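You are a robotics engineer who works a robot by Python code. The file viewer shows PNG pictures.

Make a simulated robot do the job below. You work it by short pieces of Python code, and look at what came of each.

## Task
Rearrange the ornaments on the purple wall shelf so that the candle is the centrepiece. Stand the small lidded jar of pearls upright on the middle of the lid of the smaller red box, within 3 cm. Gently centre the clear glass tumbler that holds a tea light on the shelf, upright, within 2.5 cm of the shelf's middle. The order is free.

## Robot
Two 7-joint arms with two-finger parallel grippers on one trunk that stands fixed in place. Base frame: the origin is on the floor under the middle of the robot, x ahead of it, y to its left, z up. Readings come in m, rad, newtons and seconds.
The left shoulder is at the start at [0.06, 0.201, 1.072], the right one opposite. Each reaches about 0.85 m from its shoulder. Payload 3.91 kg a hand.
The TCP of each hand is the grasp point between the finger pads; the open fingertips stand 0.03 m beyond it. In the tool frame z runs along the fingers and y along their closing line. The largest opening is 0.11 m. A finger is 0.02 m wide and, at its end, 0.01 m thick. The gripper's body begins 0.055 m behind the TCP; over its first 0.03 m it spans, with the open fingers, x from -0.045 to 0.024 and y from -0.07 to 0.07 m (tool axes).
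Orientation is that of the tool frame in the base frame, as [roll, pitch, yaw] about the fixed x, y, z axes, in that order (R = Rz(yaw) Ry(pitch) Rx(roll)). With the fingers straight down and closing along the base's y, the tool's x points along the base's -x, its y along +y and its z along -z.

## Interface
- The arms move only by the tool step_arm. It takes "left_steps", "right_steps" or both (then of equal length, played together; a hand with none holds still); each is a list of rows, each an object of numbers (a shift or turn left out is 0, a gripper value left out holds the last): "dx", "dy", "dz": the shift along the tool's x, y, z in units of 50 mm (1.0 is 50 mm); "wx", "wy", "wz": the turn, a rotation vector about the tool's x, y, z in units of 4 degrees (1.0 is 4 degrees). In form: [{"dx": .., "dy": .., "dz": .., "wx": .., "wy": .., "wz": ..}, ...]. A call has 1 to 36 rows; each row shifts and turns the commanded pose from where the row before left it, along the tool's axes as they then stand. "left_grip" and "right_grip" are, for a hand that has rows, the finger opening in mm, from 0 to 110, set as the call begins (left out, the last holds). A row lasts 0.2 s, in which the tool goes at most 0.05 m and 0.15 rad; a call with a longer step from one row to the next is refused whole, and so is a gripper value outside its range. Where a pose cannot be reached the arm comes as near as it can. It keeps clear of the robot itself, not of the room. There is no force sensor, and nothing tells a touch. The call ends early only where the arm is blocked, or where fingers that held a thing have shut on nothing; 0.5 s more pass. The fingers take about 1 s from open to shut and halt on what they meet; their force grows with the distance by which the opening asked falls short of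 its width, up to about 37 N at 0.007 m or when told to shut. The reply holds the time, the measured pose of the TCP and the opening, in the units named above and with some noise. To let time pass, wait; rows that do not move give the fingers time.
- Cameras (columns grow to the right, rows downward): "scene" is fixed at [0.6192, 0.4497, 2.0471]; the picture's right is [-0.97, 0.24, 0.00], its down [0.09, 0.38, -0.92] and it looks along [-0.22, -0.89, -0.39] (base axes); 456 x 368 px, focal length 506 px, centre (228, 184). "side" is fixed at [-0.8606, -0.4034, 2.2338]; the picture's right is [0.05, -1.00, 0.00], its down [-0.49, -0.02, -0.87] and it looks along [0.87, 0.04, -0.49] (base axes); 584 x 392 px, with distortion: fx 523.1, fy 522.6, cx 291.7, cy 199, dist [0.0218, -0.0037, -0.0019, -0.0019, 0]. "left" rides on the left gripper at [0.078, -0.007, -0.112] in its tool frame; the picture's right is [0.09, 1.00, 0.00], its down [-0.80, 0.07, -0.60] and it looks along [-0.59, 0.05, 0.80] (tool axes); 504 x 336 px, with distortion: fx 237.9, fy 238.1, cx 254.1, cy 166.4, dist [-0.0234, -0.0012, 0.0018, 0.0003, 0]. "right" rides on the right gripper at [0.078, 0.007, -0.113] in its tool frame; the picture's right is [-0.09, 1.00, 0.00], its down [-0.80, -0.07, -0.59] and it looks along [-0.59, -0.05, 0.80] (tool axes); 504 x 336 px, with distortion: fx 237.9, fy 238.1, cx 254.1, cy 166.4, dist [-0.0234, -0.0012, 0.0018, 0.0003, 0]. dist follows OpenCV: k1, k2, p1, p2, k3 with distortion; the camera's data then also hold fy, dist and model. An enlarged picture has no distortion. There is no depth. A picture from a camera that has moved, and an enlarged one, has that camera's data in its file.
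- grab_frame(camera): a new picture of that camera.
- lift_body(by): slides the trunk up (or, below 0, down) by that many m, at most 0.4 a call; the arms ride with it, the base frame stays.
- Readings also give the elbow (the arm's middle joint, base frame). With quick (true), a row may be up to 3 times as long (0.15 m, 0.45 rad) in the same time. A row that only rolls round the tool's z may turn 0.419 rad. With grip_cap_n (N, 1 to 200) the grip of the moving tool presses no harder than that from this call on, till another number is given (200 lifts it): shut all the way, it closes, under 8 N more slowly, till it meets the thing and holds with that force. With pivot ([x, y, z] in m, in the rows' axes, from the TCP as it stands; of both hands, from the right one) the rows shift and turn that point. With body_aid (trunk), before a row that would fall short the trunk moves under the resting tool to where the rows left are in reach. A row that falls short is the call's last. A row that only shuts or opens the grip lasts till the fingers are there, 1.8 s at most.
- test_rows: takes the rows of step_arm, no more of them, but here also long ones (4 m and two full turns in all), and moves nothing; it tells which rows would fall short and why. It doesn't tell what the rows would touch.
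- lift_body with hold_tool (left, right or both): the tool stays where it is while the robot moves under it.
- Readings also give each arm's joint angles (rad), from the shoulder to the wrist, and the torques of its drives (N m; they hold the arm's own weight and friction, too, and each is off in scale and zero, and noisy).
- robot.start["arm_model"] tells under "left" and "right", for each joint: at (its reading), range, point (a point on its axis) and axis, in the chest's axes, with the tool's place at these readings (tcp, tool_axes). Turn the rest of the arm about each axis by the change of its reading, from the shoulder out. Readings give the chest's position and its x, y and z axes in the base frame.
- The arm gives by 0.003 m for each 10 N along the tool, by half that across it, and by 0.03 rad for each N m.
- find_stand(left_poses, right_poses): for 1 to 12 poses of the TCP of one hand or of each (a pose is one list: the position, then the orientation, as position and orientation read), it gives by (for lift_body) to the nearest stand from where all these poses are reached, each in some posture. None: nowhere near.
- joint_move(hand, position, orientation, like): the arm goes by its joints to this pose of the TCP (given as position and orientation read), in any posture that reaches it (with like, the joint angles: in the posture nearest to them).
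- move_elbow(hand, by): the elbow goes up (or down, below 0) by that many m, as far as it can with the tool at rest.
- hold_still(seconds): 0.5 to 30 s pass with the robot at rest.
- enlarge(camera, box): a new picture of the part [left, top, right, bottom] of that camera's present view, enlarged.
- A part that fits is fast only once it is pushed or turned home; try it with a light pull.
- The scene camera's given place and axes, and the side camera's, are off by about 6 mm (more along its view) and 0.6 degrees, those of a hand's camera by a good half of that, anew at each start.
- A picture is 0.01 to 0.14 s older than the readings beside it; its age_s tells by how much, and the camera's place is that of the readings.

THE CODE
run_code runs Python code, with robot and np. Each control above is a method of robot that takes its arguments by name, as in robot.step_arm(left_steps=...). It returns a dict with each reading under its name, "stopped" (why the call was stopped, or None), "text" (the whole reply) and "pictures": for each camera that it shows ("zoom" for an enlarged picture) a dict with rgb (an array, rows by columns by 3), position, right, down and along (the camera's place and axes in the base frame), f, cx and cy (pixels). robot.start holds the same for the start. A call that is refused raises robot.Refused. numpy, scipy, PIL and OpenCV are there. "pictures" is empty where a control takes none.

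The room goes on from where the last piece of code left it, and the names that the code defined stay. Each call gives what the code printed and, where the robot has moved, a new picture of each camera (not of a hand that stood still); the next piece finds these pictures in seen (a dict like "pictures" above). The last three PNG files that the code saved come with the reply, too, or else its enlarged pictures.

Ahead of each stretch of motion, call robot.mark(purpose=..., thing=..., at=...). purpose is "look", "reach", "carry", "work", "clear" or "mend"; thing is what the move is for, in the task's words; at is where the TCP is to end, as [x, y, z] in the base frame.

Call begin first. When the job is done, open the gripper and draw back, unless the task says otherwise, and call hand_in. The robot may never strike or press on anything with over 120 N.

Request:
begin()

```text
The code runs in /workdir/runs/start0.
t: 0.0
left_position: [0.3185, 0.2009, 1.3305]
left_orientation: [-3.141, -0.002, 3.141]
left_grip_width: 0.1102
left_joint angles: [1.325, -0.354, 1.349, 1.237, -0.005, 1.99, 0.007]
left_joint torques: [-1.39, -0.79, -0.28, -8.57, 0.03, 0.03, 0.03]
left_elbow: [0.032, 0.2022, 1.4072]
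right_position: [0.4197, -0.2014, 1.2152]
right_orientation: [-3.142, -0.002, 3.141]
right_grip_width: 0.11
right_joint angles: [-0.267, 0.197, 0.066, 1.389, -0.344, 1.667, 0.318]
right_joint torques: [-3.74, -7.01, 0.95, -5.47, -0.03, 0.06, 0.02]
right_elbow: [0.1232, -0.2983, 1.389]
trunk travel left (down, up): [-0.516, 0.074]
chest position: [0.0018, 0.0007, 1.0731]
chest axes: [[1.0, 0.0, -0.0011], [0.0, 1.0, 0.0002], [0.0011, -0.0002, 1.0]]
at 0 s; pictures: scene, right, left, side
```

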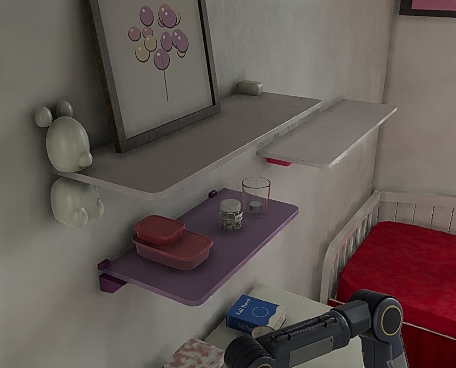

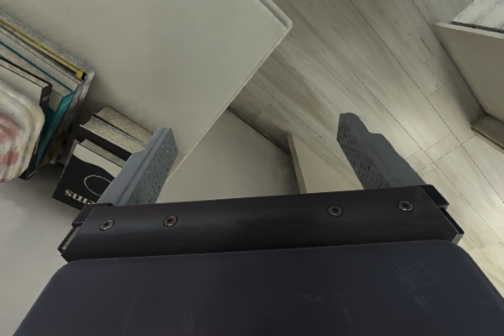

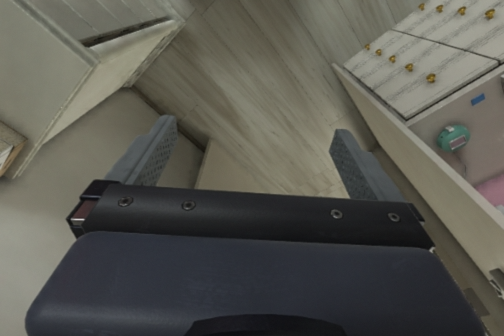

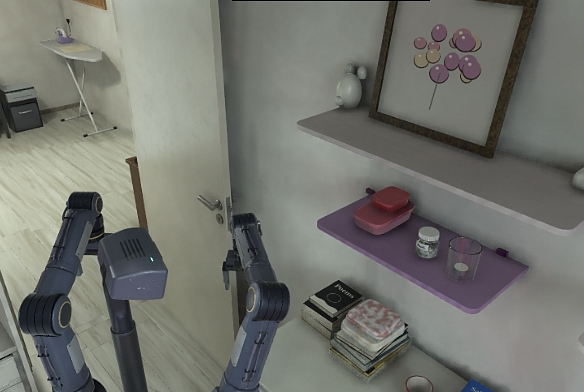

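```python
from PIL import Image
import cv2, json
print(robot.start.keys())
print(json.dumps(robot.start['arm_model'],default=lambda o:np.array(o).tolist()))
for k,v in robot.start['pictures'].items():
    print(k,{a:b for a,b in v.items() if a!='rgb'})
Z={}
Z['sc']=robot.enlarge(camera='scene',box=[85,150,315,320])['pictures']['zoom']
Z['si']=robot.enlarge(camera='side',box=[305,165,545,325])['pictures']['zoom']
for k,v in Z.items():
    print(k,v['rgb'].shape,{a:b for a,b in v.items() if a!='rgb'})
    Image.fromarray(v['rgb']).save(k+'.png')
```

```text
dict_keys(['stopped', 'text', 't', 'left_position', 'left_orientation', 'left_grip_width', 'left_joint angles', 'left_joint torques', 'left_elbow', 'right_position', 'right_orientation', 'right_grip_width', 'right_joint angles', 'right_joint torques', 'right_elbow', 'trunk travel left (down, up)', 'chest position', 'chest axes', 'pictures', 'arm_model'])
{"left": {"at": [1.32453, -0.35413, 1.34844, 1.23674, -0.00541, 1.9895, 0.00681], "range": [[-2.25147, 2.25147], [-1.46608, 2.05949], [-2.56563, 2.56563], [0.03491, 2.6529], [-2.86234, 2.86234], [-2.00713, 2.00713], [-3.00197, 3.00197]], "point": [[0.059, 0.1464, -0.1509], [0.0588, 0.2016, 0.0002], [0.0501, 0.2022, 0.1013], [0.0298, 0.2036, 0.337], [0.121, 0.203, 0.3777], [0.3147, 0.2017, 0.4642], [0.3148, 0.2017, 0.3942]], "axis": [[-0.0011, 0.3431, 0.9393], [-0.9698, 0.229, -0.0847], [0.0857, -0.0059, -0.9963], [0.0091, 0.9999, -0.0052], [-0.9131, 0.0062, -0.4077], [0.0068, 1.0, -0.0002], [-0.0012, 0.0002, 1.0]], "slides": [false, false, false, false, false, false, false], "tcp": [0.315, 0.2017, 0.2592], "tool_axes": [[-1.0, 0.0, -0.0012], [0.0, 1.0, -0.0002], [0.0012, -0.0002, -1.0]]}, "right": {"at": [-0.26686, 0.1974, 0.06597, 1.38963, -0.34453, 1.66766, 0.31835],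 "range": [[-2.25147, 2.25147], [-1.46608, 2.05949], [-2.56563, 2.56563], [0.03491, 2.6529], [-2.86234, 2.86234], [-2.00713, 2.00713], [-3.00197, 3.00197]], "point": [[0.059, -0.146, -0.1509], [0.0588, -0.2012, 0.0003], [0.0779, -0.2303, 0.0956], [0.1224, -0.2983, 0.3178], [0.2167, -0.2672, 0.3275], [0.4173, -0.2012, 0.3483], [0.4174, -0.2012, 0.2783]], "axis": [[0.0011, 0.3427, -0.9395], [-0.2641, 0.9062, 0.3303], [0.1881, -0.2875, 0.9392], [-0.3259, 0.8837, 0.3358], [0.9452, 0.3115, 0.0978], [-0.3129, 0.9498, -0.0004], [0.0011, 0.0, -1.0]], "slides": [false, false, false, false, false, false, false], "tcp": [0.4175, -0.2012, 0.1433], "tool_axes": [[-1.0, 0.0, -0.0011], [0.0, 1.0, 0.0], [0.0011, 0.0, -1.0]]}}
scene {'position': array([0.6192, 0.4497, 2.0471]), 'right': array([-0.9712,  0.2383,  0.    ]), 'down': array([ 0.0936,  0.3815, -0.9196]), 'along': array([-0.2192, -0.8931, -0.3929]), 'f': 505.5, 'cx': 228.0, 'cy': 184.0, 'age_s': 0.061}
right {'position': array([ 0.343 , -0.1946,  1.3281]), 'right': array([ 0.0889,  0.996 , -0.0012]), 'down': array([ 0.8019, -0.0709,  0.5933]), 'along': array([ 0.5909, -0.0537, -0.805 ]), 'f': 237.9, 'cx': 254.1, 'cy': 166.4, 'fy': 238.1, 'dist': array([-0.0234, -0.0012,  0.0018,  0.0003,  0.    ]), 'model': 'radial', 'age_s': 0.043}
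left {'position': array([0.2402, 0.194 , 1.4411]), 'right': array([-8.700e-02,  9.962e-01,  3.000e-04]), 'down': array([0.8015, 0.0697, 0.594 ]), 'along': array([ 0.5917,  0.0519, -0.8045]), 'f': 237.9, 'cx': 254.1, 'cy': 166.4, 'fy': 238.1, 'dist': array([-0.0234, -0.0012,  0.0018,  0.0003,  0.    ]), 'model': 'radial', 'age_s': 0.024}
side {'position': array([-0.8606, -0.4034,  2.2338]), 'right': array([ 0.0494, -0.9988,  0.    ]), 'down': array([-0.4916, -0.0243, -0.8705]), 'along': array([ 0.8694,  0.043 , -0.4922]), 'f': 523.1, 'cx': 291.7, 'cy': 199.0, 'fy': 522.6, 'dist': array([ 0.0218, -0.0037, -0.0019, -0.0019,  0.    ]), 'model': 'radial', 'age_s': 0.073}
sc (368, 456, 3) {'position': array([0.6192, 0.4497, 2.0471]), 'right': array([-0.9712,  0.2383,  0.    ]), 'down': array([ 0.0936,  0.3815, -0.9196]), 'along': array([-0.2192, -0.8931, -0.3929]), 'f': 1002.3, 'cx': 283.5, 'cy': 82.9, 'age_s': 0.061}
si (391, 584, 3) {'position': array([-0.8606, -0.4034,  2.2338]), 'right': array([ 0.0494, -0.9988,  0.    ]), 'down': array([-0.4916, -0.0243, -0.8705]), 'along': array([ 0.8694,  0.043 , -0.4922]), 'f': 1275.7, 'cx': -32.6, 'cy': 83.3, 'age_s': 0.073}
at 0 s; pictures: sc.png, si.png
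```

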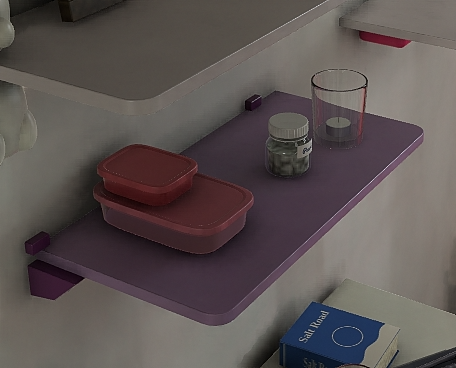

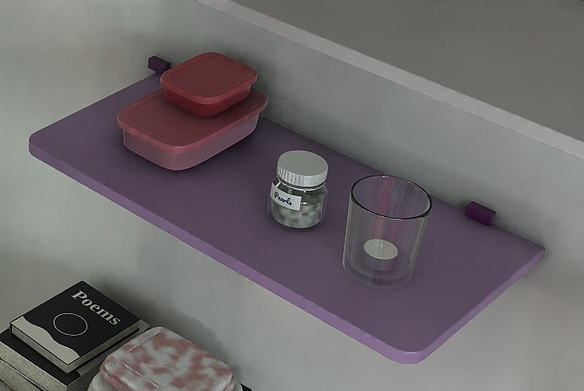

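```python
def zoom(cam,box,name,scale=2):
    p=robot.enlarge(camera=cam,box=box)['pictures']['zoom']; Z[name]=p
    im=Image.fromarray(p['rgb']); im=im.resize((im.width*scale,im.height*scale),Image.BICUBIC)
    a=np.array(im).astype(float); a=(255*(a/255)**0.7).astype(np.uint8)
    Image.fromarray(a).save(name+'.png'); print(name,p['rgb'].shape,p['f'],p['cx'],p['cy'])
    return p
zoom('scene',[205,168,291,238],'sc1');
zoom('side',[400,220,502,288],'si1');
```

```text
sc1 (368, 456, 3) 2657.7 122.9 84.1
si1 (391, 584, 3) 3002.0 -621.8 -120.8
at 0 s; pictures: sc1.png, si1.png
```

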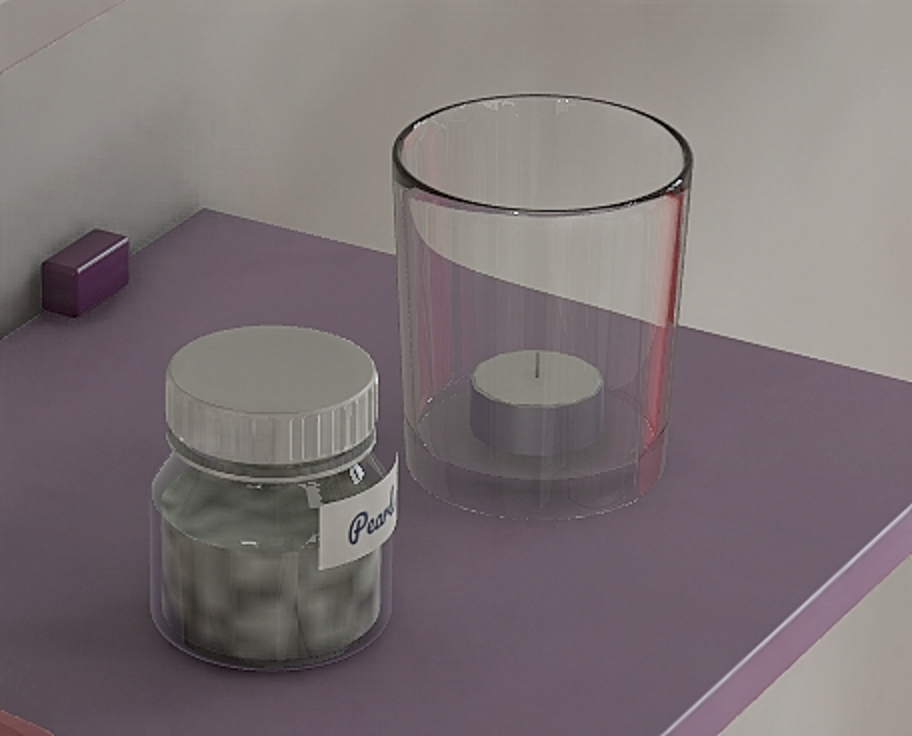

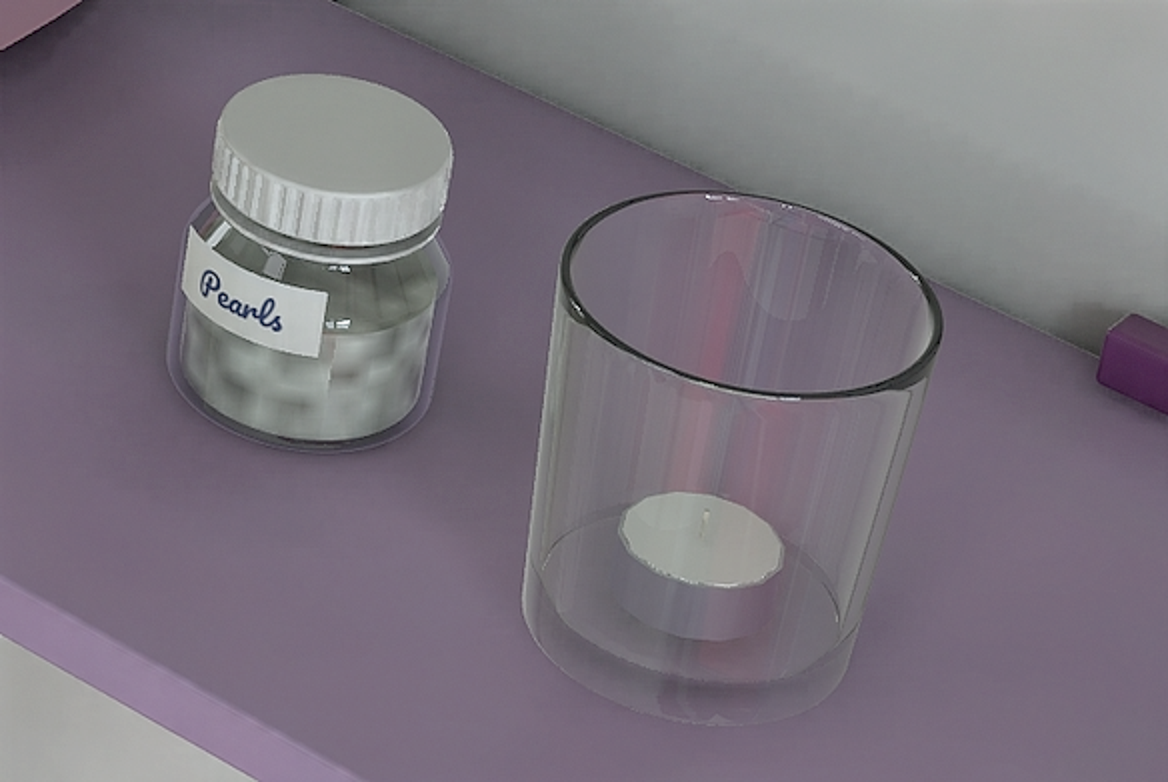

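```python
zoom('scene',[128,205,218,277],'sc2');
zoom('side',[335,175,437,243],'si2');
```

```text
sc2 (368, 456, 3) 2561.4 506.7 -104.8
si2 (391, 584, 3) 2994.8 -248.2 138.0
at 0 s; pictures: sc2.png, si2.png
```

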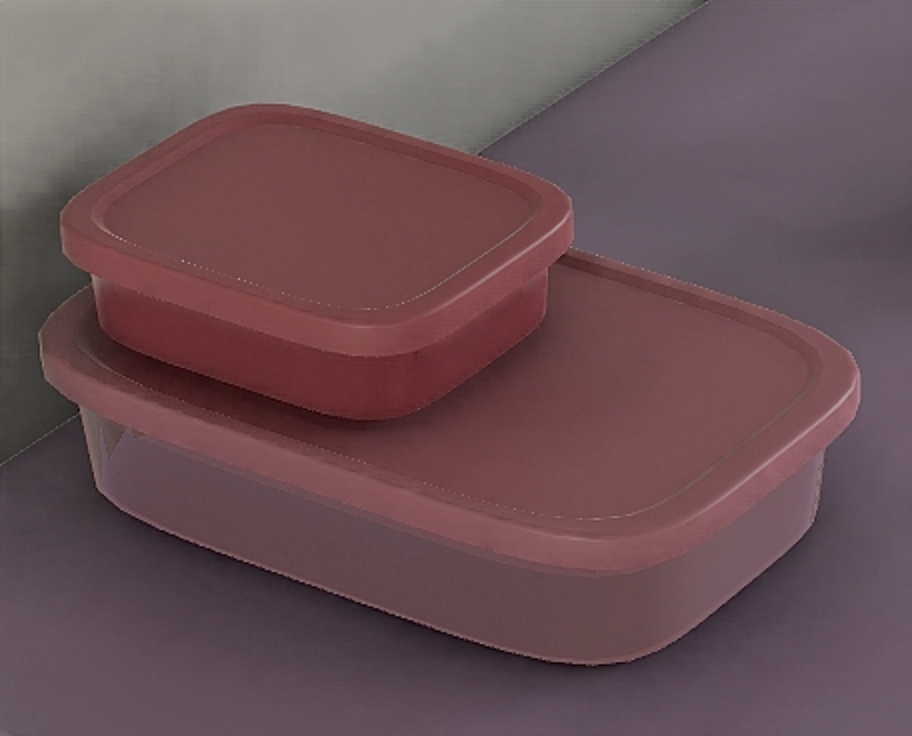

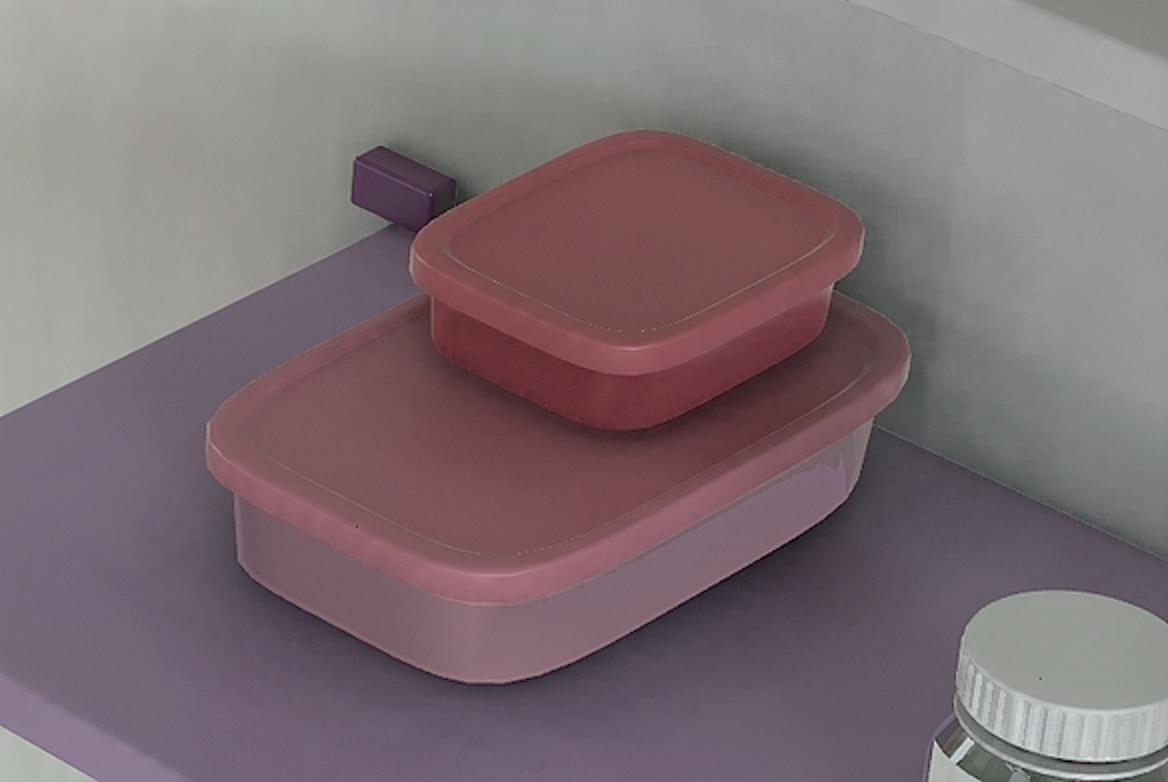

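```python
def ray(p,u,v,s=1):
    u=u/s; v=v/s
    if 'dist' in p and p.get('dist') is not None:
        K=np.array([[p['f'],0,p['cx']],[0,p.get('fy',p['f']),p['cy']],[0,0,1]])
        x,y=cv2.undistortPoints(np.array([[[u,v]]],float),K,np.array(p['dist'],float))[0,0]
    else:
        x=(u-p['cx'])/p['f']; y=(v-p['cy'])/p['f']
    d=x*np.array(p['right'])+y*np.array(p['down'])+np.array(p['along'])
    return np.array(p['position']),d/np.linalg.norm(d)
def tri(*rs):
    A=np.zeros((3,3));b=np.zeros(3)
    for o,d in rs:
        M=np.eye(3)-np.outer(d,d);A+=M;b+=M@o
    X=np.linalg.solve(A,b)
    return X,[float(np.linalg.norm(np.cross(X-o,d))) for o,d in rs]
def onz(r,z):
    o,d=r; return o+d*(z-o[2])/d[2]
def proj(p,X,s=1):
    X=np.atleast_2d(X)-np.array(p['position'])
    c=np.stack([X@np.array(p['right']),X@np.array(p['down']),X@np.array(p['along'])],1)
    x=c[:,0]/c[:,2];y=c[:,1]/c[:,2]
    if p.get('dist') is not None:
        k1,k2,p1,p2,k3=p['dist'];r2=x*x+y*y;k=1+k1*r2+k2*r2*r2
        x,y=x*k+2*p1*x*y+p2*(r2+2*x*x),y*k+p1*(r2+2*y*y)+2*p2*x*y
    return np.stack([x*p['f']+p['cx'],y*p.get('fy',p['f'])+p['cy']],1)*s
np.set_printoptions(precision=4,suppress=True)
print('jar lid',tri(ray(Z['sc1'],272,369,2),ray(Z['si1'],335,133,2)))
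print('tumbler rim',tri(ray(Z['sc1'],542,154,2),ray(Z['si1'],751,295,2)))
print('wick base',tri(ray(Z['sc1'],537,376,2),ray(Z['si1'],704,537,2)))
print('small lid',tri(ray(Z['sc2'],317,213,2),ray(Z['si2'],638,238,2)))
print('shelf back right',tri(ray(Z['sc'],275,91),ray(Z['si'],545,247)))
zoom('scene',[90,245,216,318],'sc3');
zoom('side',[455,235,545,322],'si3');
zoom('side',[310,180,400,240],'si4');
```

```text
jar lid (array([ 0.3253, -0.7127,  1.4768]), [0.0037652394143831373, 0.0037652394143830106])
tumbler rim (array([ 0.2342, -0.7832,  1.4967]), [0.003930833705226835, 0.003930833705226877])
wick base (array([ 0.234 , -0.7834,  1.4319]), [0.0039150828038660695, 0.003915082803866782])
small lid (array([ 0.5213, -0.6337,  1.475 ]), [0.003822539856875057, 0.0038225398568752234])
shelf back right (array([ 0.2822, -0.973 ,  1.4049]), [0.0036379491378443437, 0.0036379491378444504])
sc3 (368, 456, 3) 1829.6 499.4 -168.9
si3 (391, 584, 3) 2354.0 -644.3 -162.6
si4 (391, 584, 3) 3394.5 -119.1 124.0
at 0 s; pictures: sc3.png, si3.png, si4.png
```

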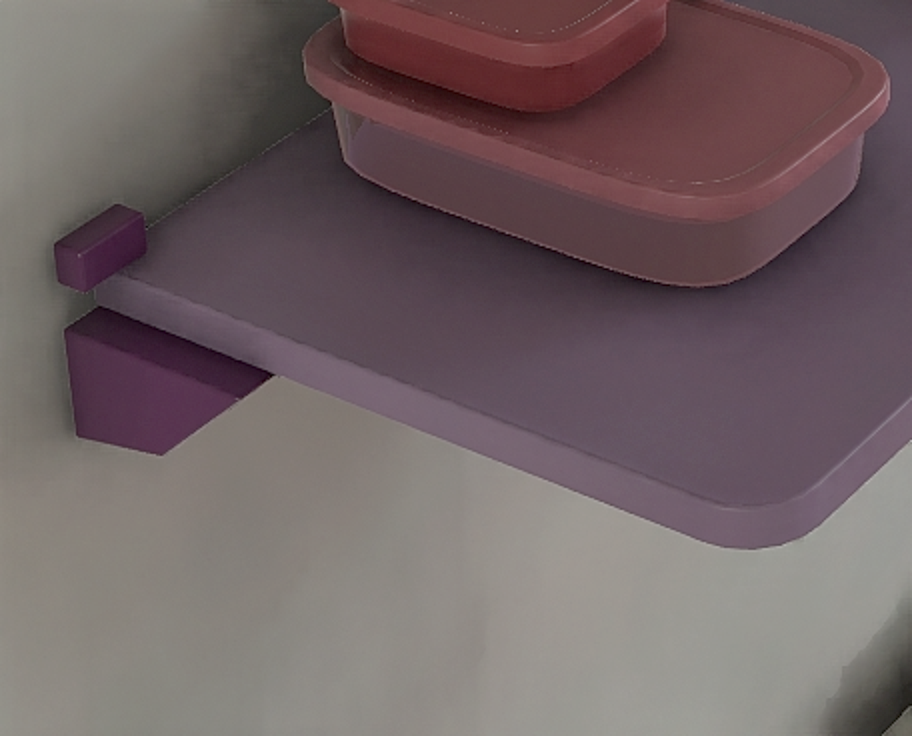

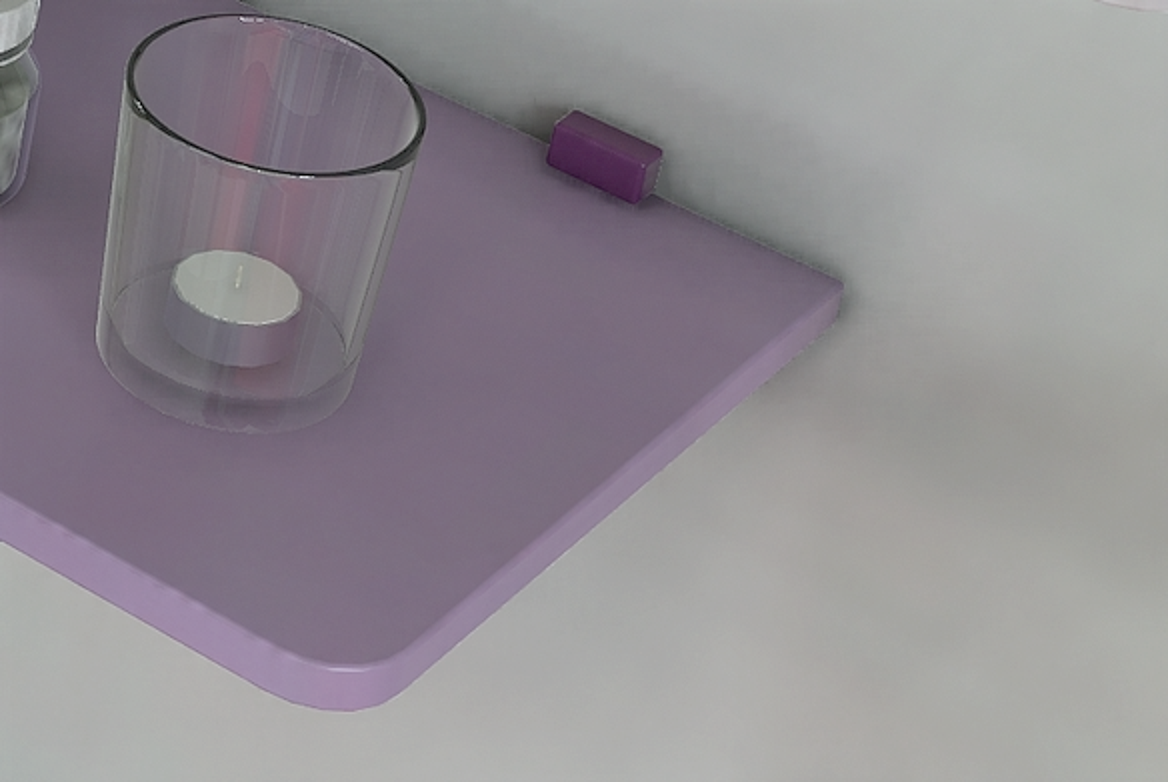

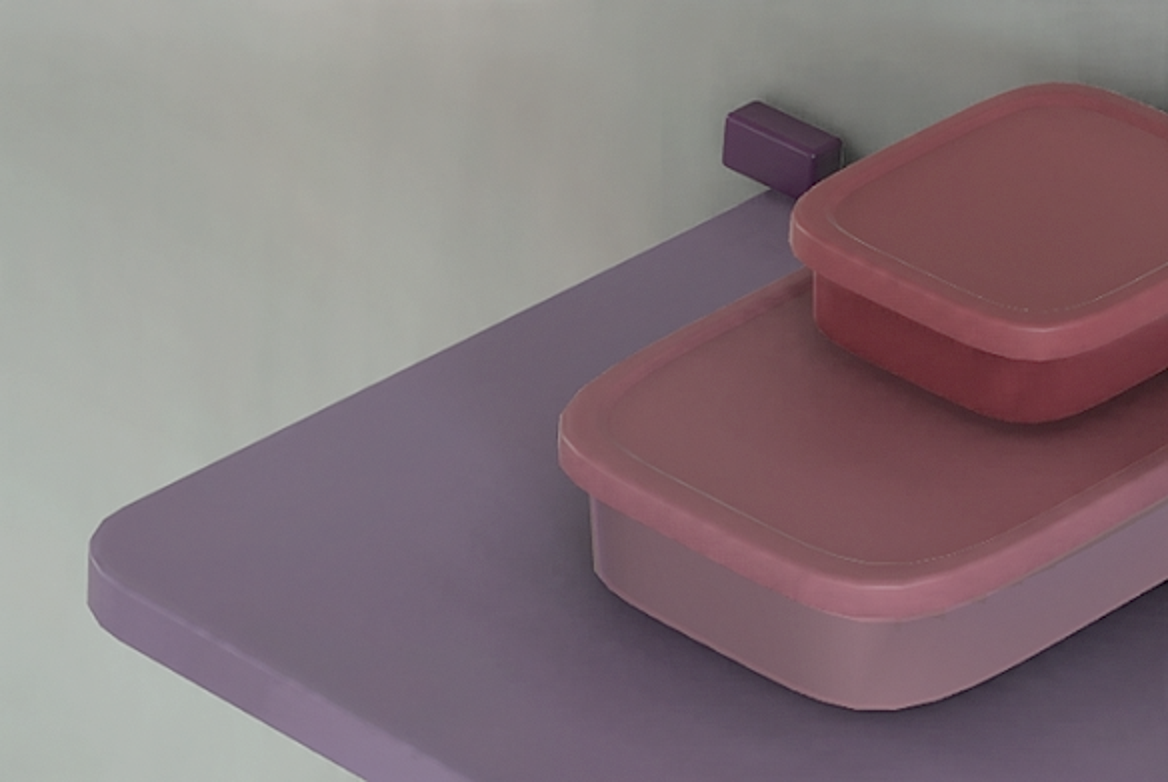

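```python
print('corner',tri(ray(Z['sc1'],205,208,2),ray(Z['si3'],843,284,2)))
zs=1.405
def P(n,u,v,z=zs,s=2): return onz(ray(Z[n],u,v,s),z)
pts={
'si back':[P('si3',843,284),P('si3',660,196),P('si1',335,0),P('si2',1160,557)],
'si right':[P('si3',840,289),P('si3',420,645)],
'si front':[P('si3',0,492),P('si3',280,655),P('si4',120,580),P('si4',470,778)],
'si left':[P('si4',110,516),P('si4',770,189)],
'sc back':[P('sc1',205,208),P('sc1',0,340),P('sc2',708,0),P('sc2',0,466),P('sc3',150,228)],
'sc right':[P('sc1',205,208),P('sc1',910,381)],
'sc front':[P('sc1',910,503),P('sc1',665,734),P('sc3',910,400),P('sc3',815,488)],
'sc left':[P('sc3',125,273),P('sc3',700,497)]}
for k,v in pts.items(): print(k,np.array(v)[:,:2].tolist())
a=np.array(pts['si front'][2])-np.array(pts['si front'][1]);print(np.degrees(np.arctan2(a[1],a[0])))
a=np.array(pts['sc front'][3])-np.array(pts['sc front'][0]);print(np.degrees(np.arctan2(a[1],a[0])))
zoom('scene',[40,60,340,260],'sc5');
zoom('side',[280,60,584,264],'si5');
```

```text
corner (array([ 0.2806, -0.9728,  1.4051]), [0.004411267158877003, 0.004411267158877025])
si back [[0.2742041640937858, -0.9684517899096435], [0.31581127779745377, -0.9287635255369017], [0.4954115757880253, -0.7501612951305734], [0.47657453433225694, -0.7677873582804717]]
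si right [[0.27171489120576076, -0.9667539606275547], [0.10942124111469742, -0.8038452413219189]]
si front [[0.16698345740158405, -0.7056411700208891], [0.10366500188784755, -0.7662563210986943], [0.45359950813647654, -0.4202727073080186], [0.3765908912467788, -0.49674345423195304]]
si left [[0.4812604100088622, -0.4178594545825522], [0.6460595004374066, -0.5831637101728859]]
sc back [[0.2802393407153288, -0.9830672551694715], [0.3589954284723549, -0.9052154429974102], [0.384341893727429, -0.8802068076006908], [0.600803209986365, -0.6616334148851797], [0.6438662290112852, -0.6175476922715015]]
sc right [[0.2802393407153288, -0.9830672551694715], [0.11592145356614247, -0.8174920963754686]]
sc front [[0.14254400476293755, -0.7456927117021948], [0.24524605746104067, -0.6410316890897967], [0.42294656139927866, -0.4629150399500881], [0.4595462326813494, -0.426105885775091]]
sc left [[0.6525058458750166, -0.5918584820302513], [0.49290876864420974, -0.4297983345903791]]
44.674721745792404
45.2326237673326
sc5 (368, 456, 3) 768.4 285.8 220.5
si5 (391, 584, 3) 1004.5 23.3 266.2
at 0 s; pictures: sc5.png, si5.png
```

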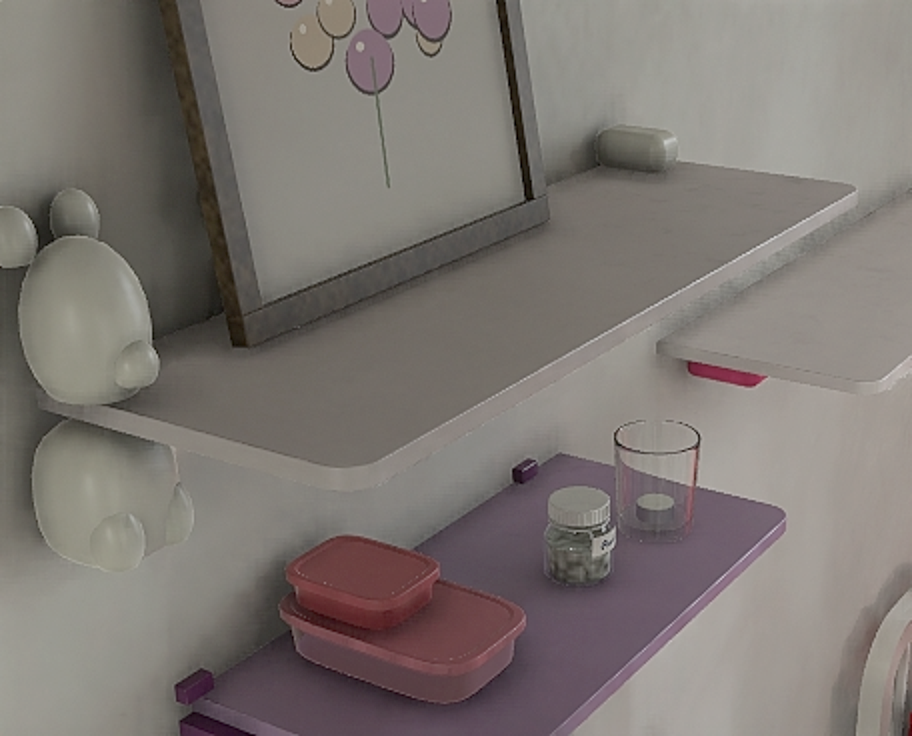

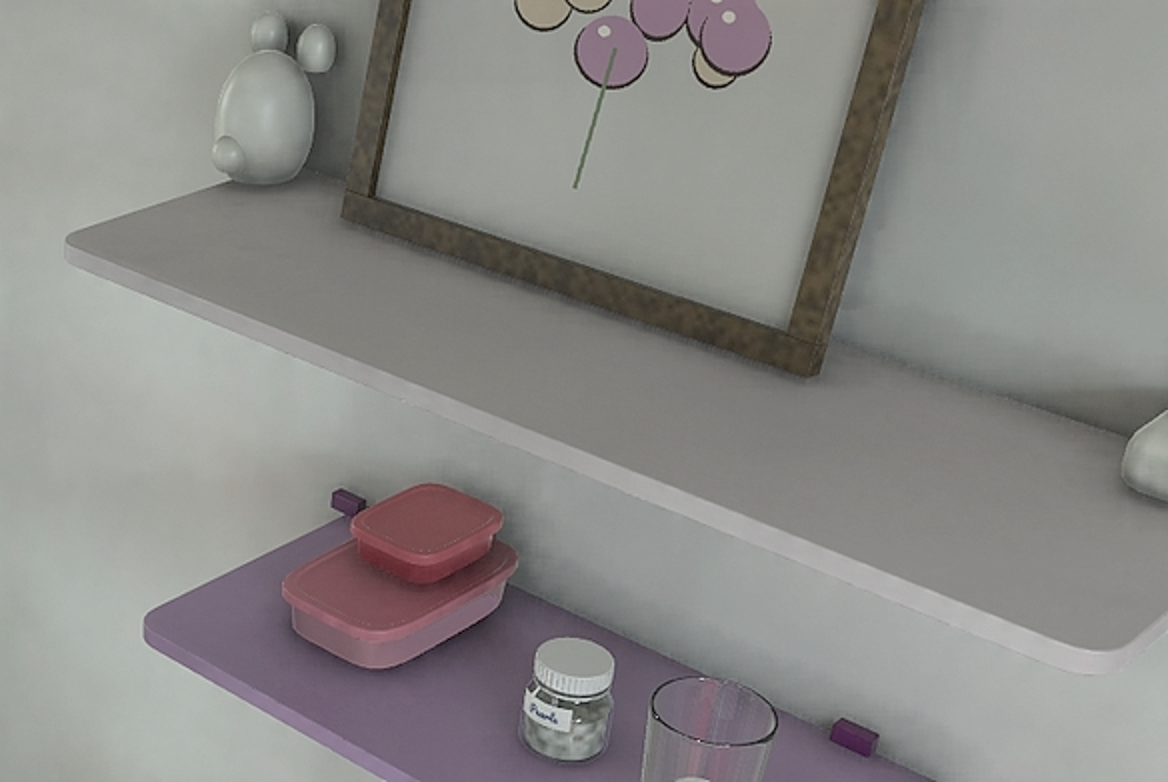

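```python
U=np.array([1,1,0])/2**.5; N=np.array([1,-1,0])/2**.5; UP=np.array([0,0,1.])
def S(X): X=np.array(X); return np.stack([X@U,X@N,X@UP],-1)
def B(u,n,z): return u*U+n*N+z*UP
for k,v in pts.items(): print(k,S(v)[:,:2].round(4).tolist())
for nm,a,b in [('jar',(272,369),(335,133)),('rim',(542,154),(751,295)),('wick',(537,376),(704,537))]:
    print(nm,S(tri(ray(Z['sc1'],*a,2),ray(Z['si1'],*b,2))[0]))
print('lid',S(tri(ray(Z['sc2'],317,213,2),ray(Z['si2'],638,238,2))[0]))
for nm,a,b in [('upper FL',(355,467),(68,238)),('upper FR',(855,187),(1105,652)),('frame L',(247,346),(342,217)),('frame R',(549,221),(808,377))]:
    X,e=tri(ray(Z['sc5'],*a,2),ray(Z['si5'],*b,2));print(nm,S(X),e)
# sizes
def circ(c,r,n=90):
    t=np.linspace(0,2*np.pi,n); return np.array(c)+r*np.stack([np.cos(t),np.sin(t),0*t],1)
def diam(n,a,b,X):
    p=Z[n]; r1=ray(p,*a,2);r2=ray(p,*b,2); return np.arccos(r1[1]@r2[1])*np.linalg.norm(X-r1[0])
J=np.array([0.3253,-0.7127,1.4768]);T=np.array([0.2342,-0.7832,1.4967])
print('jar lid d',diam('sc1',(166,375),(379,370),J),'body',diam('sc1',(149,560),(395,560),J-[0,0,.05]))
print('tumb d',diam('sc1',(392,154),(694,158),T),diam('sc1',(406,465),(666,465),T-[0,0,.09]))
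for n,uv,c,r in [('sc1',(272,671),J,0.029),('sc1',(536,519),T,0.037),('si1',(285,450),J,0.029),('si1',(665,720),T,0.037)]:
    o,d=ray(Z[n],*uv,2); h=np.linalg.norm((c-o)[:2])-r; print(n,'base z',o[2]+d[2]*h/np.linalg.norm(d[:2]))
for n,uv in [('sc2',(60,225)),('sc2',(265,105)),('sc2',(572,200)),('sc2',(375,325))]: print('small',S(P(n,*uv,z=1.477)))
for n,uv in [('sc2',(40,340)),('sc2',(600,545)),('sc2',(858,365))]: print('big',S(P(n,*uv,z=1.447)))
zoom('side',[180,180,500,392],'si6');
zoom('scene',[150,220,456,368],'sc6');
```

```text
si back [[-0.4909, 0.8787], [-0.4334, 0.88], [-0.1801, 0.8808], [-0.2059, 0.8799]]
si right [[-0.4915, 0.8757], [-0.491, 0.6458]]
si front [[-0.3809, 0.617], [-0.4685, 0.6151], [0.0236, 0.6179], [-0.085, 0.6175]]
si left [[0.0448, 0.6358], [0.0445, 0.8692]]
sc back [[-0.497, 0.8933], [-0.3862, 0.8939], [-0.3506, 0.8942], [-0.043, 0.8927], [0.0186, 0.892]]
sc right [[-0.497, 0.8933], [-0.4961, 0.66]]
sc front [[-0.4265, 0.6281], [-0.2799, 0.6267], [-0.0283, 0.6264], [0.0236, 0.6263]]
sc left [[0.0429, 0.8799], [0.0446, 0.6525]]
jar [-0.274   0.734   1.4768]
rim [-0.3881  0.7194  1.4967]
wick [-0.3885  0.7194  1.4319]
lid [-0.0795  0.8168  1.475 ]
upper FL [0.1399 0.6355 1.6901] [0.0017730765705750164, 0.0017730765705749562]
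upper FR [-0.6231  0.6368  1.6903] [0.0028770467307409208, 0.0028770467307406874]
frame L [0.0284 0.8166 1.6937] [0.0033850047867678796, 0.0033850047867681537]
frame R [-0.3581  0.8168  1.6929] [0.0025616431100671396, 0.002561643110067771]
jar lid d 0.05317016959685765 body 0.06229289073133871
tumb d 0.07950509688293002 0.07018414587410128
sc1 base z 1.4108596175979313
sc1 base z 1.4115047491396808
si1 base z 1.4023640752579645
si1 base z 1.403210321279901
small [-0.0451  0.8685  1.477 ]
small [-0.1198  0.867   1.477 ]
small [-0.1181  0.7725  1.477 ]
small [-0.0452  0.7751  1.477 ]
big [-0.0401  0.8733  1.447 ]
big [-0.0338  0.7054  1.447 ]
big [-0.1311  0.7001  1.447 ]
si6 (391, 584, 3) 955.9 203.5 36.6
sc6 (368, 456, 3) 753.3 116.2 93.8
at 0 s; pictures: si6.png, sc6.png
```

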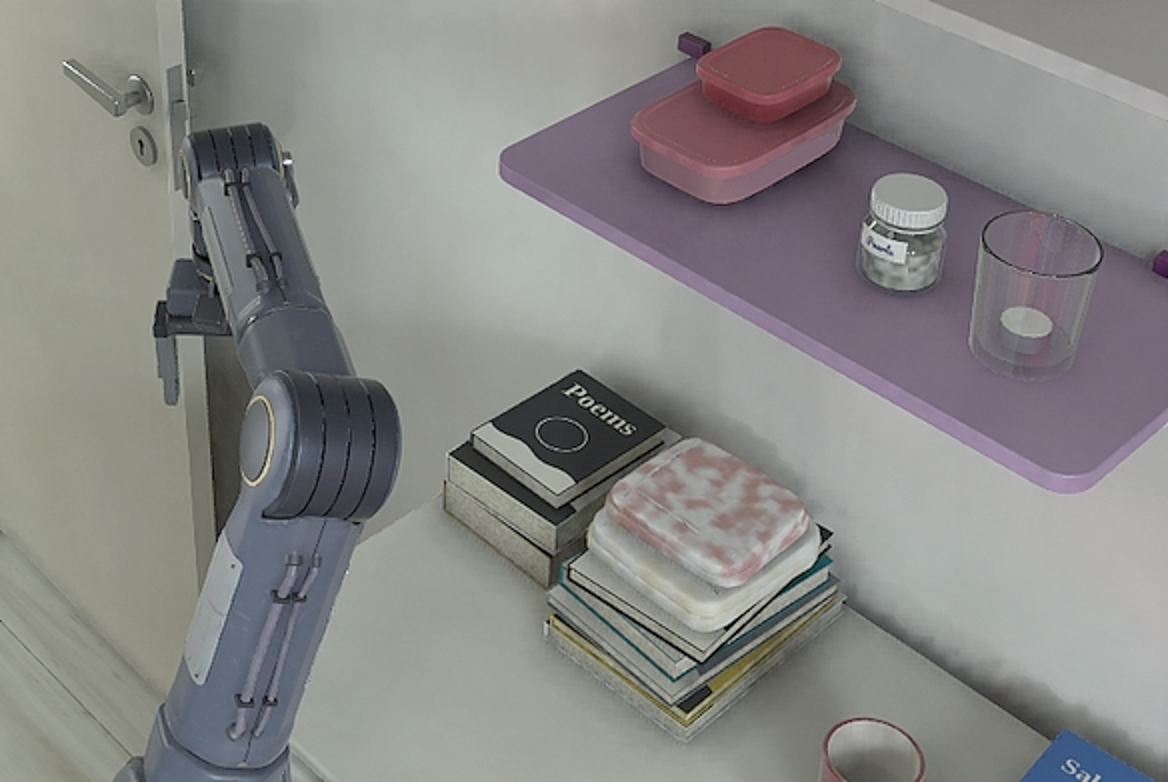

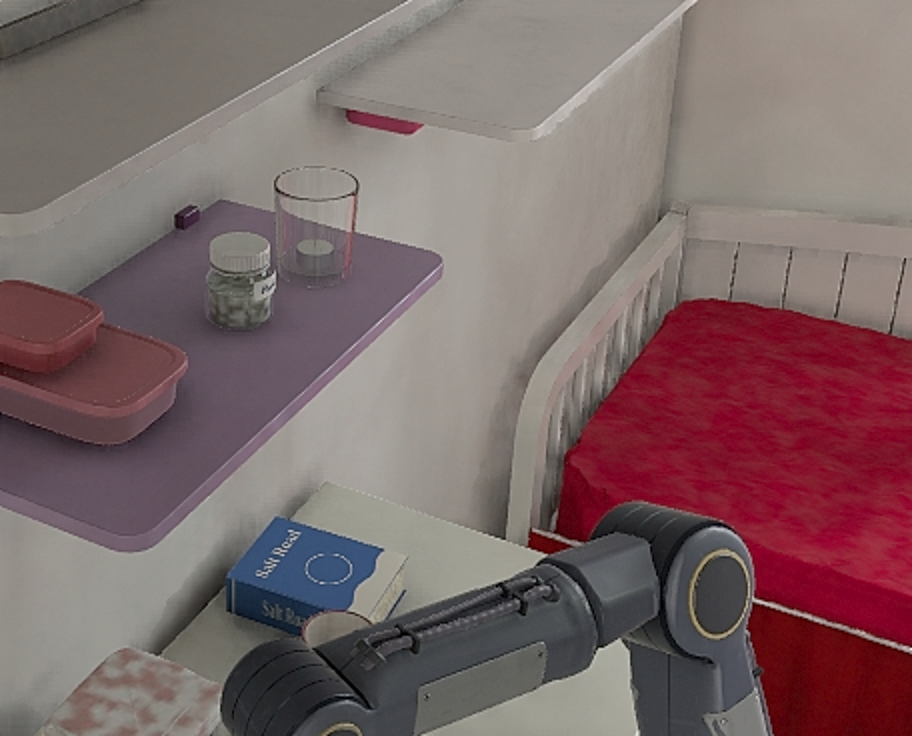

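```python
from scipy.spatial.transform import Rotation as Rot, Slerp
from scipy.optimize import least_squares
AM=robot.start['arm_model']['right']
def fk(q,chest=None,full=False):
    chest=np.array(robot.start['chest position']) if chest is None else np.array(chest)
    CA=np.array(robot.start['chest axes']).T
    R=np.eye(3);t=np.zeros(3);ps=[]
    for i in range(7):
        p=np.array(AM['point'][i]);a=np.array(AM['axis'][i]);a=a/np.linalg.norm(a)
        ps.append(chest+CA@(R@p+t))
        Ri=Rot.from_rotvec(a*(q[i]-AM['at'][i])).as_matrix()
        t=t+R@(p-Ri@p);R=R@Ri
    X=chest+CA@(R@np.array(AM['tcp'])+t);Rt=CA@R@np.array(AM['tool_axes']).T
    return (X,Rt,np.array(ps)) if full else (X,Rt)
def ori(yaw,tilt):
    y,t=np.radians([yaw,tilt]);z=np.array([np.cos(y)*np.cos(t),np.sin(y)*np.cos(t),-np.sin(t)])
    x=np.array([np.cos(y)*np.sin(t),np.sin(y)*np.sin(t),np.cos(t)]);return np.stack([x,np.cross(z,x),z],1)
def rpy(R): return Rot.from_matrix(R).as_euler('xyz')
def pose(X,R): return [float(v) for v in list(X)+list(rpy(R))]
tl=15
poses=[pose(B(-0.25,0.58,1.48),ori(-55,tl)),pose(B(-0.274,0.734,1.443),ori(-55,tl)),pose(B(-0.08,0.817,1.535),ori(-45,tl)),pose(B(-0.388,0.719,1.455),ori(-55,tl)),pose(B(-0.225,0.754,1.455),ori(-45,tl))]
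print(robot.find_stand(right_poses=poses)['text'])
lo,hi=np.array(AM['range']).T
def ik(X,R,q0,chest=None,w=0.003):
    def f(q):
        x,r=fk(q,chest);return np.r_[(x-X),0.3*Rot.from_matrix(r@R.T).as_rotvec(),w*(q-q0)]
    s=least_squares(f,np.clip(q0,lo+0.051,hi-0.051),bounds=(lo+0.05,hi-0.05));return s.x,np.linalg.norm(s.fun[:6])
q0=np.array(robot.start['right_joint angles']);print(fk(q0)[0])
for seed in ([0,0,0,1,0,1,2.5],[0,0,0,1,0,1,-2.5],[0,0,0,1,2.5,-1,0],[0,0,0,1,-2.5,-1,0]):
    q=np.array(seed,float)
    for p in poses:
        q,e=ik(np.array(p[:3]),Rot.from_euler('xyz',p[3:]).as_matrix(),q);print(q.round(2),round(e,4),S(fk(q,full=True)[2][3]))
    print()
zoom('side',[195,205,300,300],'si7');
zoom('side',[40,180,150,280],'si8');
```

```text
by: None
[ 0.4196 -0.2004  1.2162]
[ 1.1  -0.48  0.09  1.31  0.05  0.71  2.95] 0.0001 [-0.1294  0.115   1.4027]
[ 1.84 -0.08  0.83  1.01  0.06  0.59  2.95] 0.0007 [-0.1571  0.2536  1.3991]
[ 2.2  -0.26  1.34  0.96  0.21  0.57  2.95] 0.0936 [-0.0949  0.2534  1.4043]
[2.2  0.15 1.19 0.73 0.05 0.76 2.77] 0.0001 [-0.2291  0.2718  1.3729]
[ 1.93  0.03  1.17  0.9  -0.1   0.67  2.95] 0.0004 [-0.1888  0.27    1.3878]

[ 0.44 -0.48 -0.08  1.31 -0.68  0.81 -2.88] 0.0 [-0.2271  0.1144  1.3781]
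[-0.45 -0.14 -1.06  1.01 -0.64  0.65 -2.95] 0.0005 [-0.2241  0.249   1.3807]
[ 0.46  0.46  0.88  0.22 -1.4   1.06 -2.95] 0.0245 [-0.1221  0.3964  1.3358]
[ 2.06  0.61  2.32  0.84 -1.57  1.05 -2.95] 0.0161 [-0.3428  0.3017  1.2759]
[ 1.76  0.51  2.15  0.9  -1.54  1.07 -2.86] 0.0 [-0.3009  0.3423  1.2937]

[ 0.3  -0.48 -0.11  1.31  2.33 -0.86  0.33] 0.0001 [-0.246   0.1203  1.3708]
[ 0.17 -0.07 -0.63  1.01  2.81 -0.6   0.03] 0.0003 [-0.1937  0.2484  1.3915]
[ 0.28  0.49 -0.27  0.08  2.81 -1.05  0.05] 0.0208 [-0.0937  0.3936  1.3389]
[ 2.2   0.25  1.47  0.68  2.81 -0.81 -0.23] 0.0046 [-0.2586  0.2741  1.3575]
[ 2.14  0.09  1.53  0.9   2.81 -0.69 -0.08] 0.0 [-0.2097  0.2717  1.3806]

[ 1.33 -0.49  0.15  1.31 -2.81 -0.73 -0.37] 0.0001 [-0.0943  0.127   1.4064]
[ 2.2  -0.15  1.04  1.02 -2.81 -0.6  -0.34] 0.0019 [-0.1324  0.2597  1.4012]
[ 2.2  -0.31  1.26  0.97 -2.81 -0.57 -0.21] 0.0952 [-0.0783  0.2503  1.4043]
[ 1.85  0.09  0.64  0.73 -2.81 -0.78 -0.49] 0.0004 [-0.2069  0.2803  1.379 ]
[ 2.2  -0.09  1.2   0.97 -2.81 -0.64 -0.42] 0.01 [-0.1501  0.2624  1.3983]

si7 (391, 584, 3) 2153.1 473.4 -24.8
si8 (391, 584, 3) 2049.9 1058.2 74.0
at 0 s; pictures: scene, side, si7.png, si8.png
```

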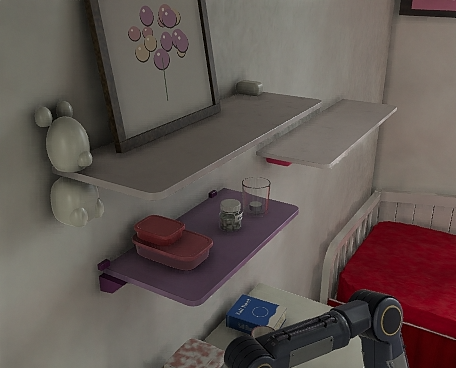

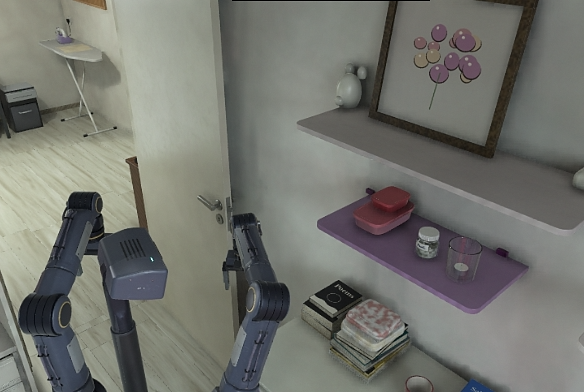

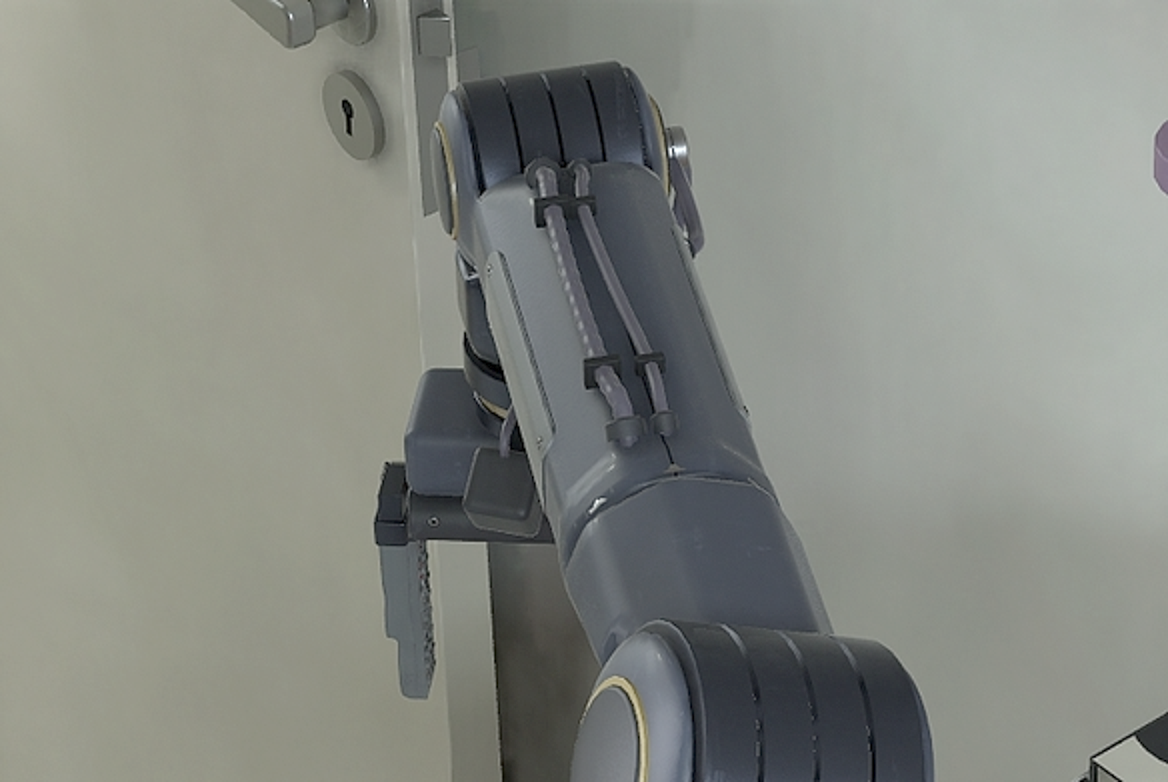

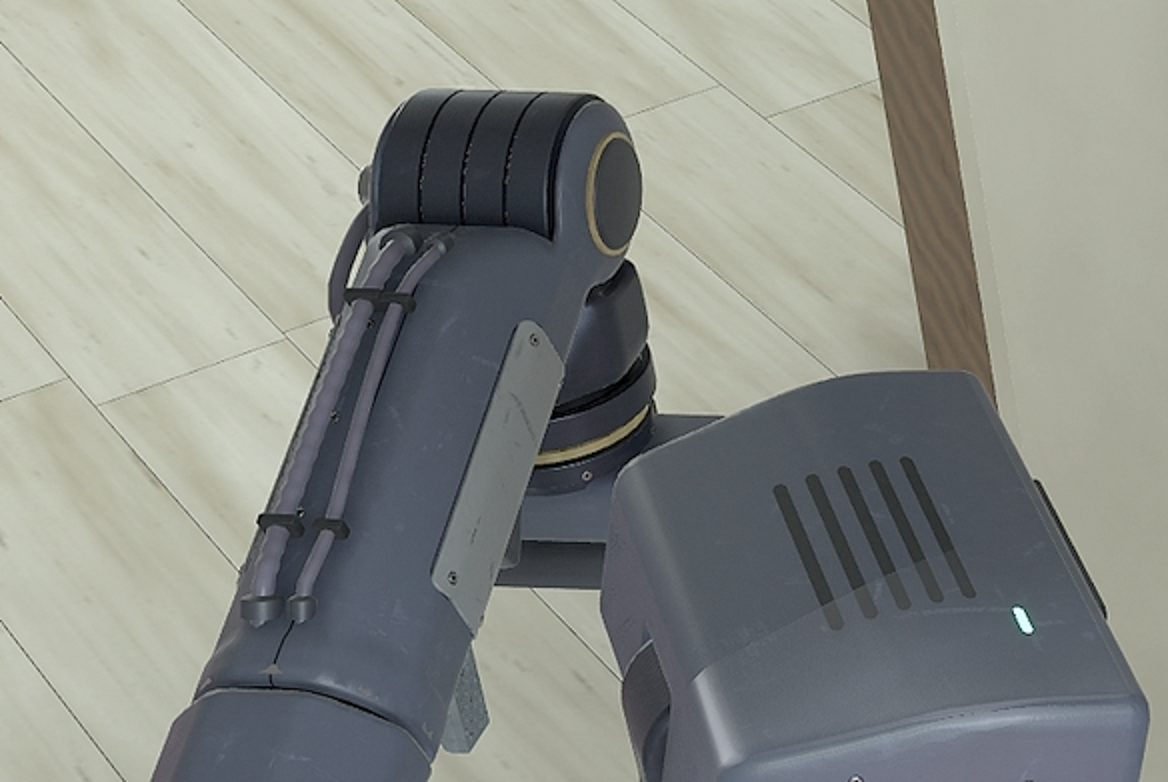

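```python
FL=np.diag([-1.,-1,1])
for nm,X in [('pre',B(-0.25,0.58,1.48)),('jar',B(-0.274,0.734,1.443)),('lid',B(-0.08,0.817,1.525)),('tum',B(-0.388,0.719,1.455)),('mid',B(-0.225,0.754,1.455))]:
    for tl in (0,8,15,22):
        out=[]
        for F in (np.eye(3),FL):
            for yaw in (-45,-55):
                out.append(robot.find_stand(right_poses=[pose(X,ori(yaw,tl)@F)])['text'])
        print(nm,tl,out)
```

```text
code8:8: UserWarning: Gimbal lock detected. Setting third angle to zero since it is not possible to uniquely determine all angles.
  out.append(robot.find_stand(right_poses=[pose(X,ori(yaw,tl)@F)])['text'])
pre 0 ['by: 0.0', 'by: 0.0', 'by: 0.0', 'by: 0.0']
pre 8 ['by: 0.0', 'by: 0.0', 'by: 0.0', 'by: 0.0']
pre 15 ['by: 0.0', 'by: 0.0', 'by: 0.0', 'by: 0.0']
pre 22 ['by: 0.0', 'by: 0.0', 'by: 0.0', 'by: 0.0']
jar 0 ['by: 0.0', 'by: 0.0', 'by: 0.0', 'by: 0.0']
jar 8 ['by: 0.0', 'by: 0.0', 'by: 0.0', 'by: 0.0']
jar 15 ['by: 0.0', 'by: 0.0', 'by: 0.0', 'by: 0.0']
jar 22 ['by: 0.0', 'by: 0.0', 'by: 0.0', 'by: 0.0']
lid 0 ['by: None', 'by: None', 'by: None', 'by: None']
lid 8 ['by: None', 'by: None', 'by: None', 'by: None']
lid 15 ['by: None', 'by: None', 'by: None', 'by: None']
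lid 22 ['by: None', 'by: None', 'by: None', 'by: None']
tum 0 ['by: 0.0', 'by: 0.0', 'by: 0.0', 'by: 0.0']
tum 8 ['by: 0.0', 'by: 0.0', 'by: 0.0', 'by: 0.0']
tum 15 ['by: None', 'by: 0.0', 'by: None', 'by: 0.0']
tum 22 ['by: None', 'by: None', 'by: None', 'by: None']
mid 0 ['by: 0.0', 'by: 0.0', 'by: 0.0', 'by: 0.0']
mid 8 ['by: 0.0', 'by: 0.0', 'by: 0.0', 'by: 0.0']
mid 15 ['by: 0.0', 'by: 0.0', 'by: 0.0', 'by: 0.0']
mid 22 ['by: 0.0', 'by: 0.0', 'by: 0.0', 'by: 0.0']
at 0 s; pictures: scene, side
```

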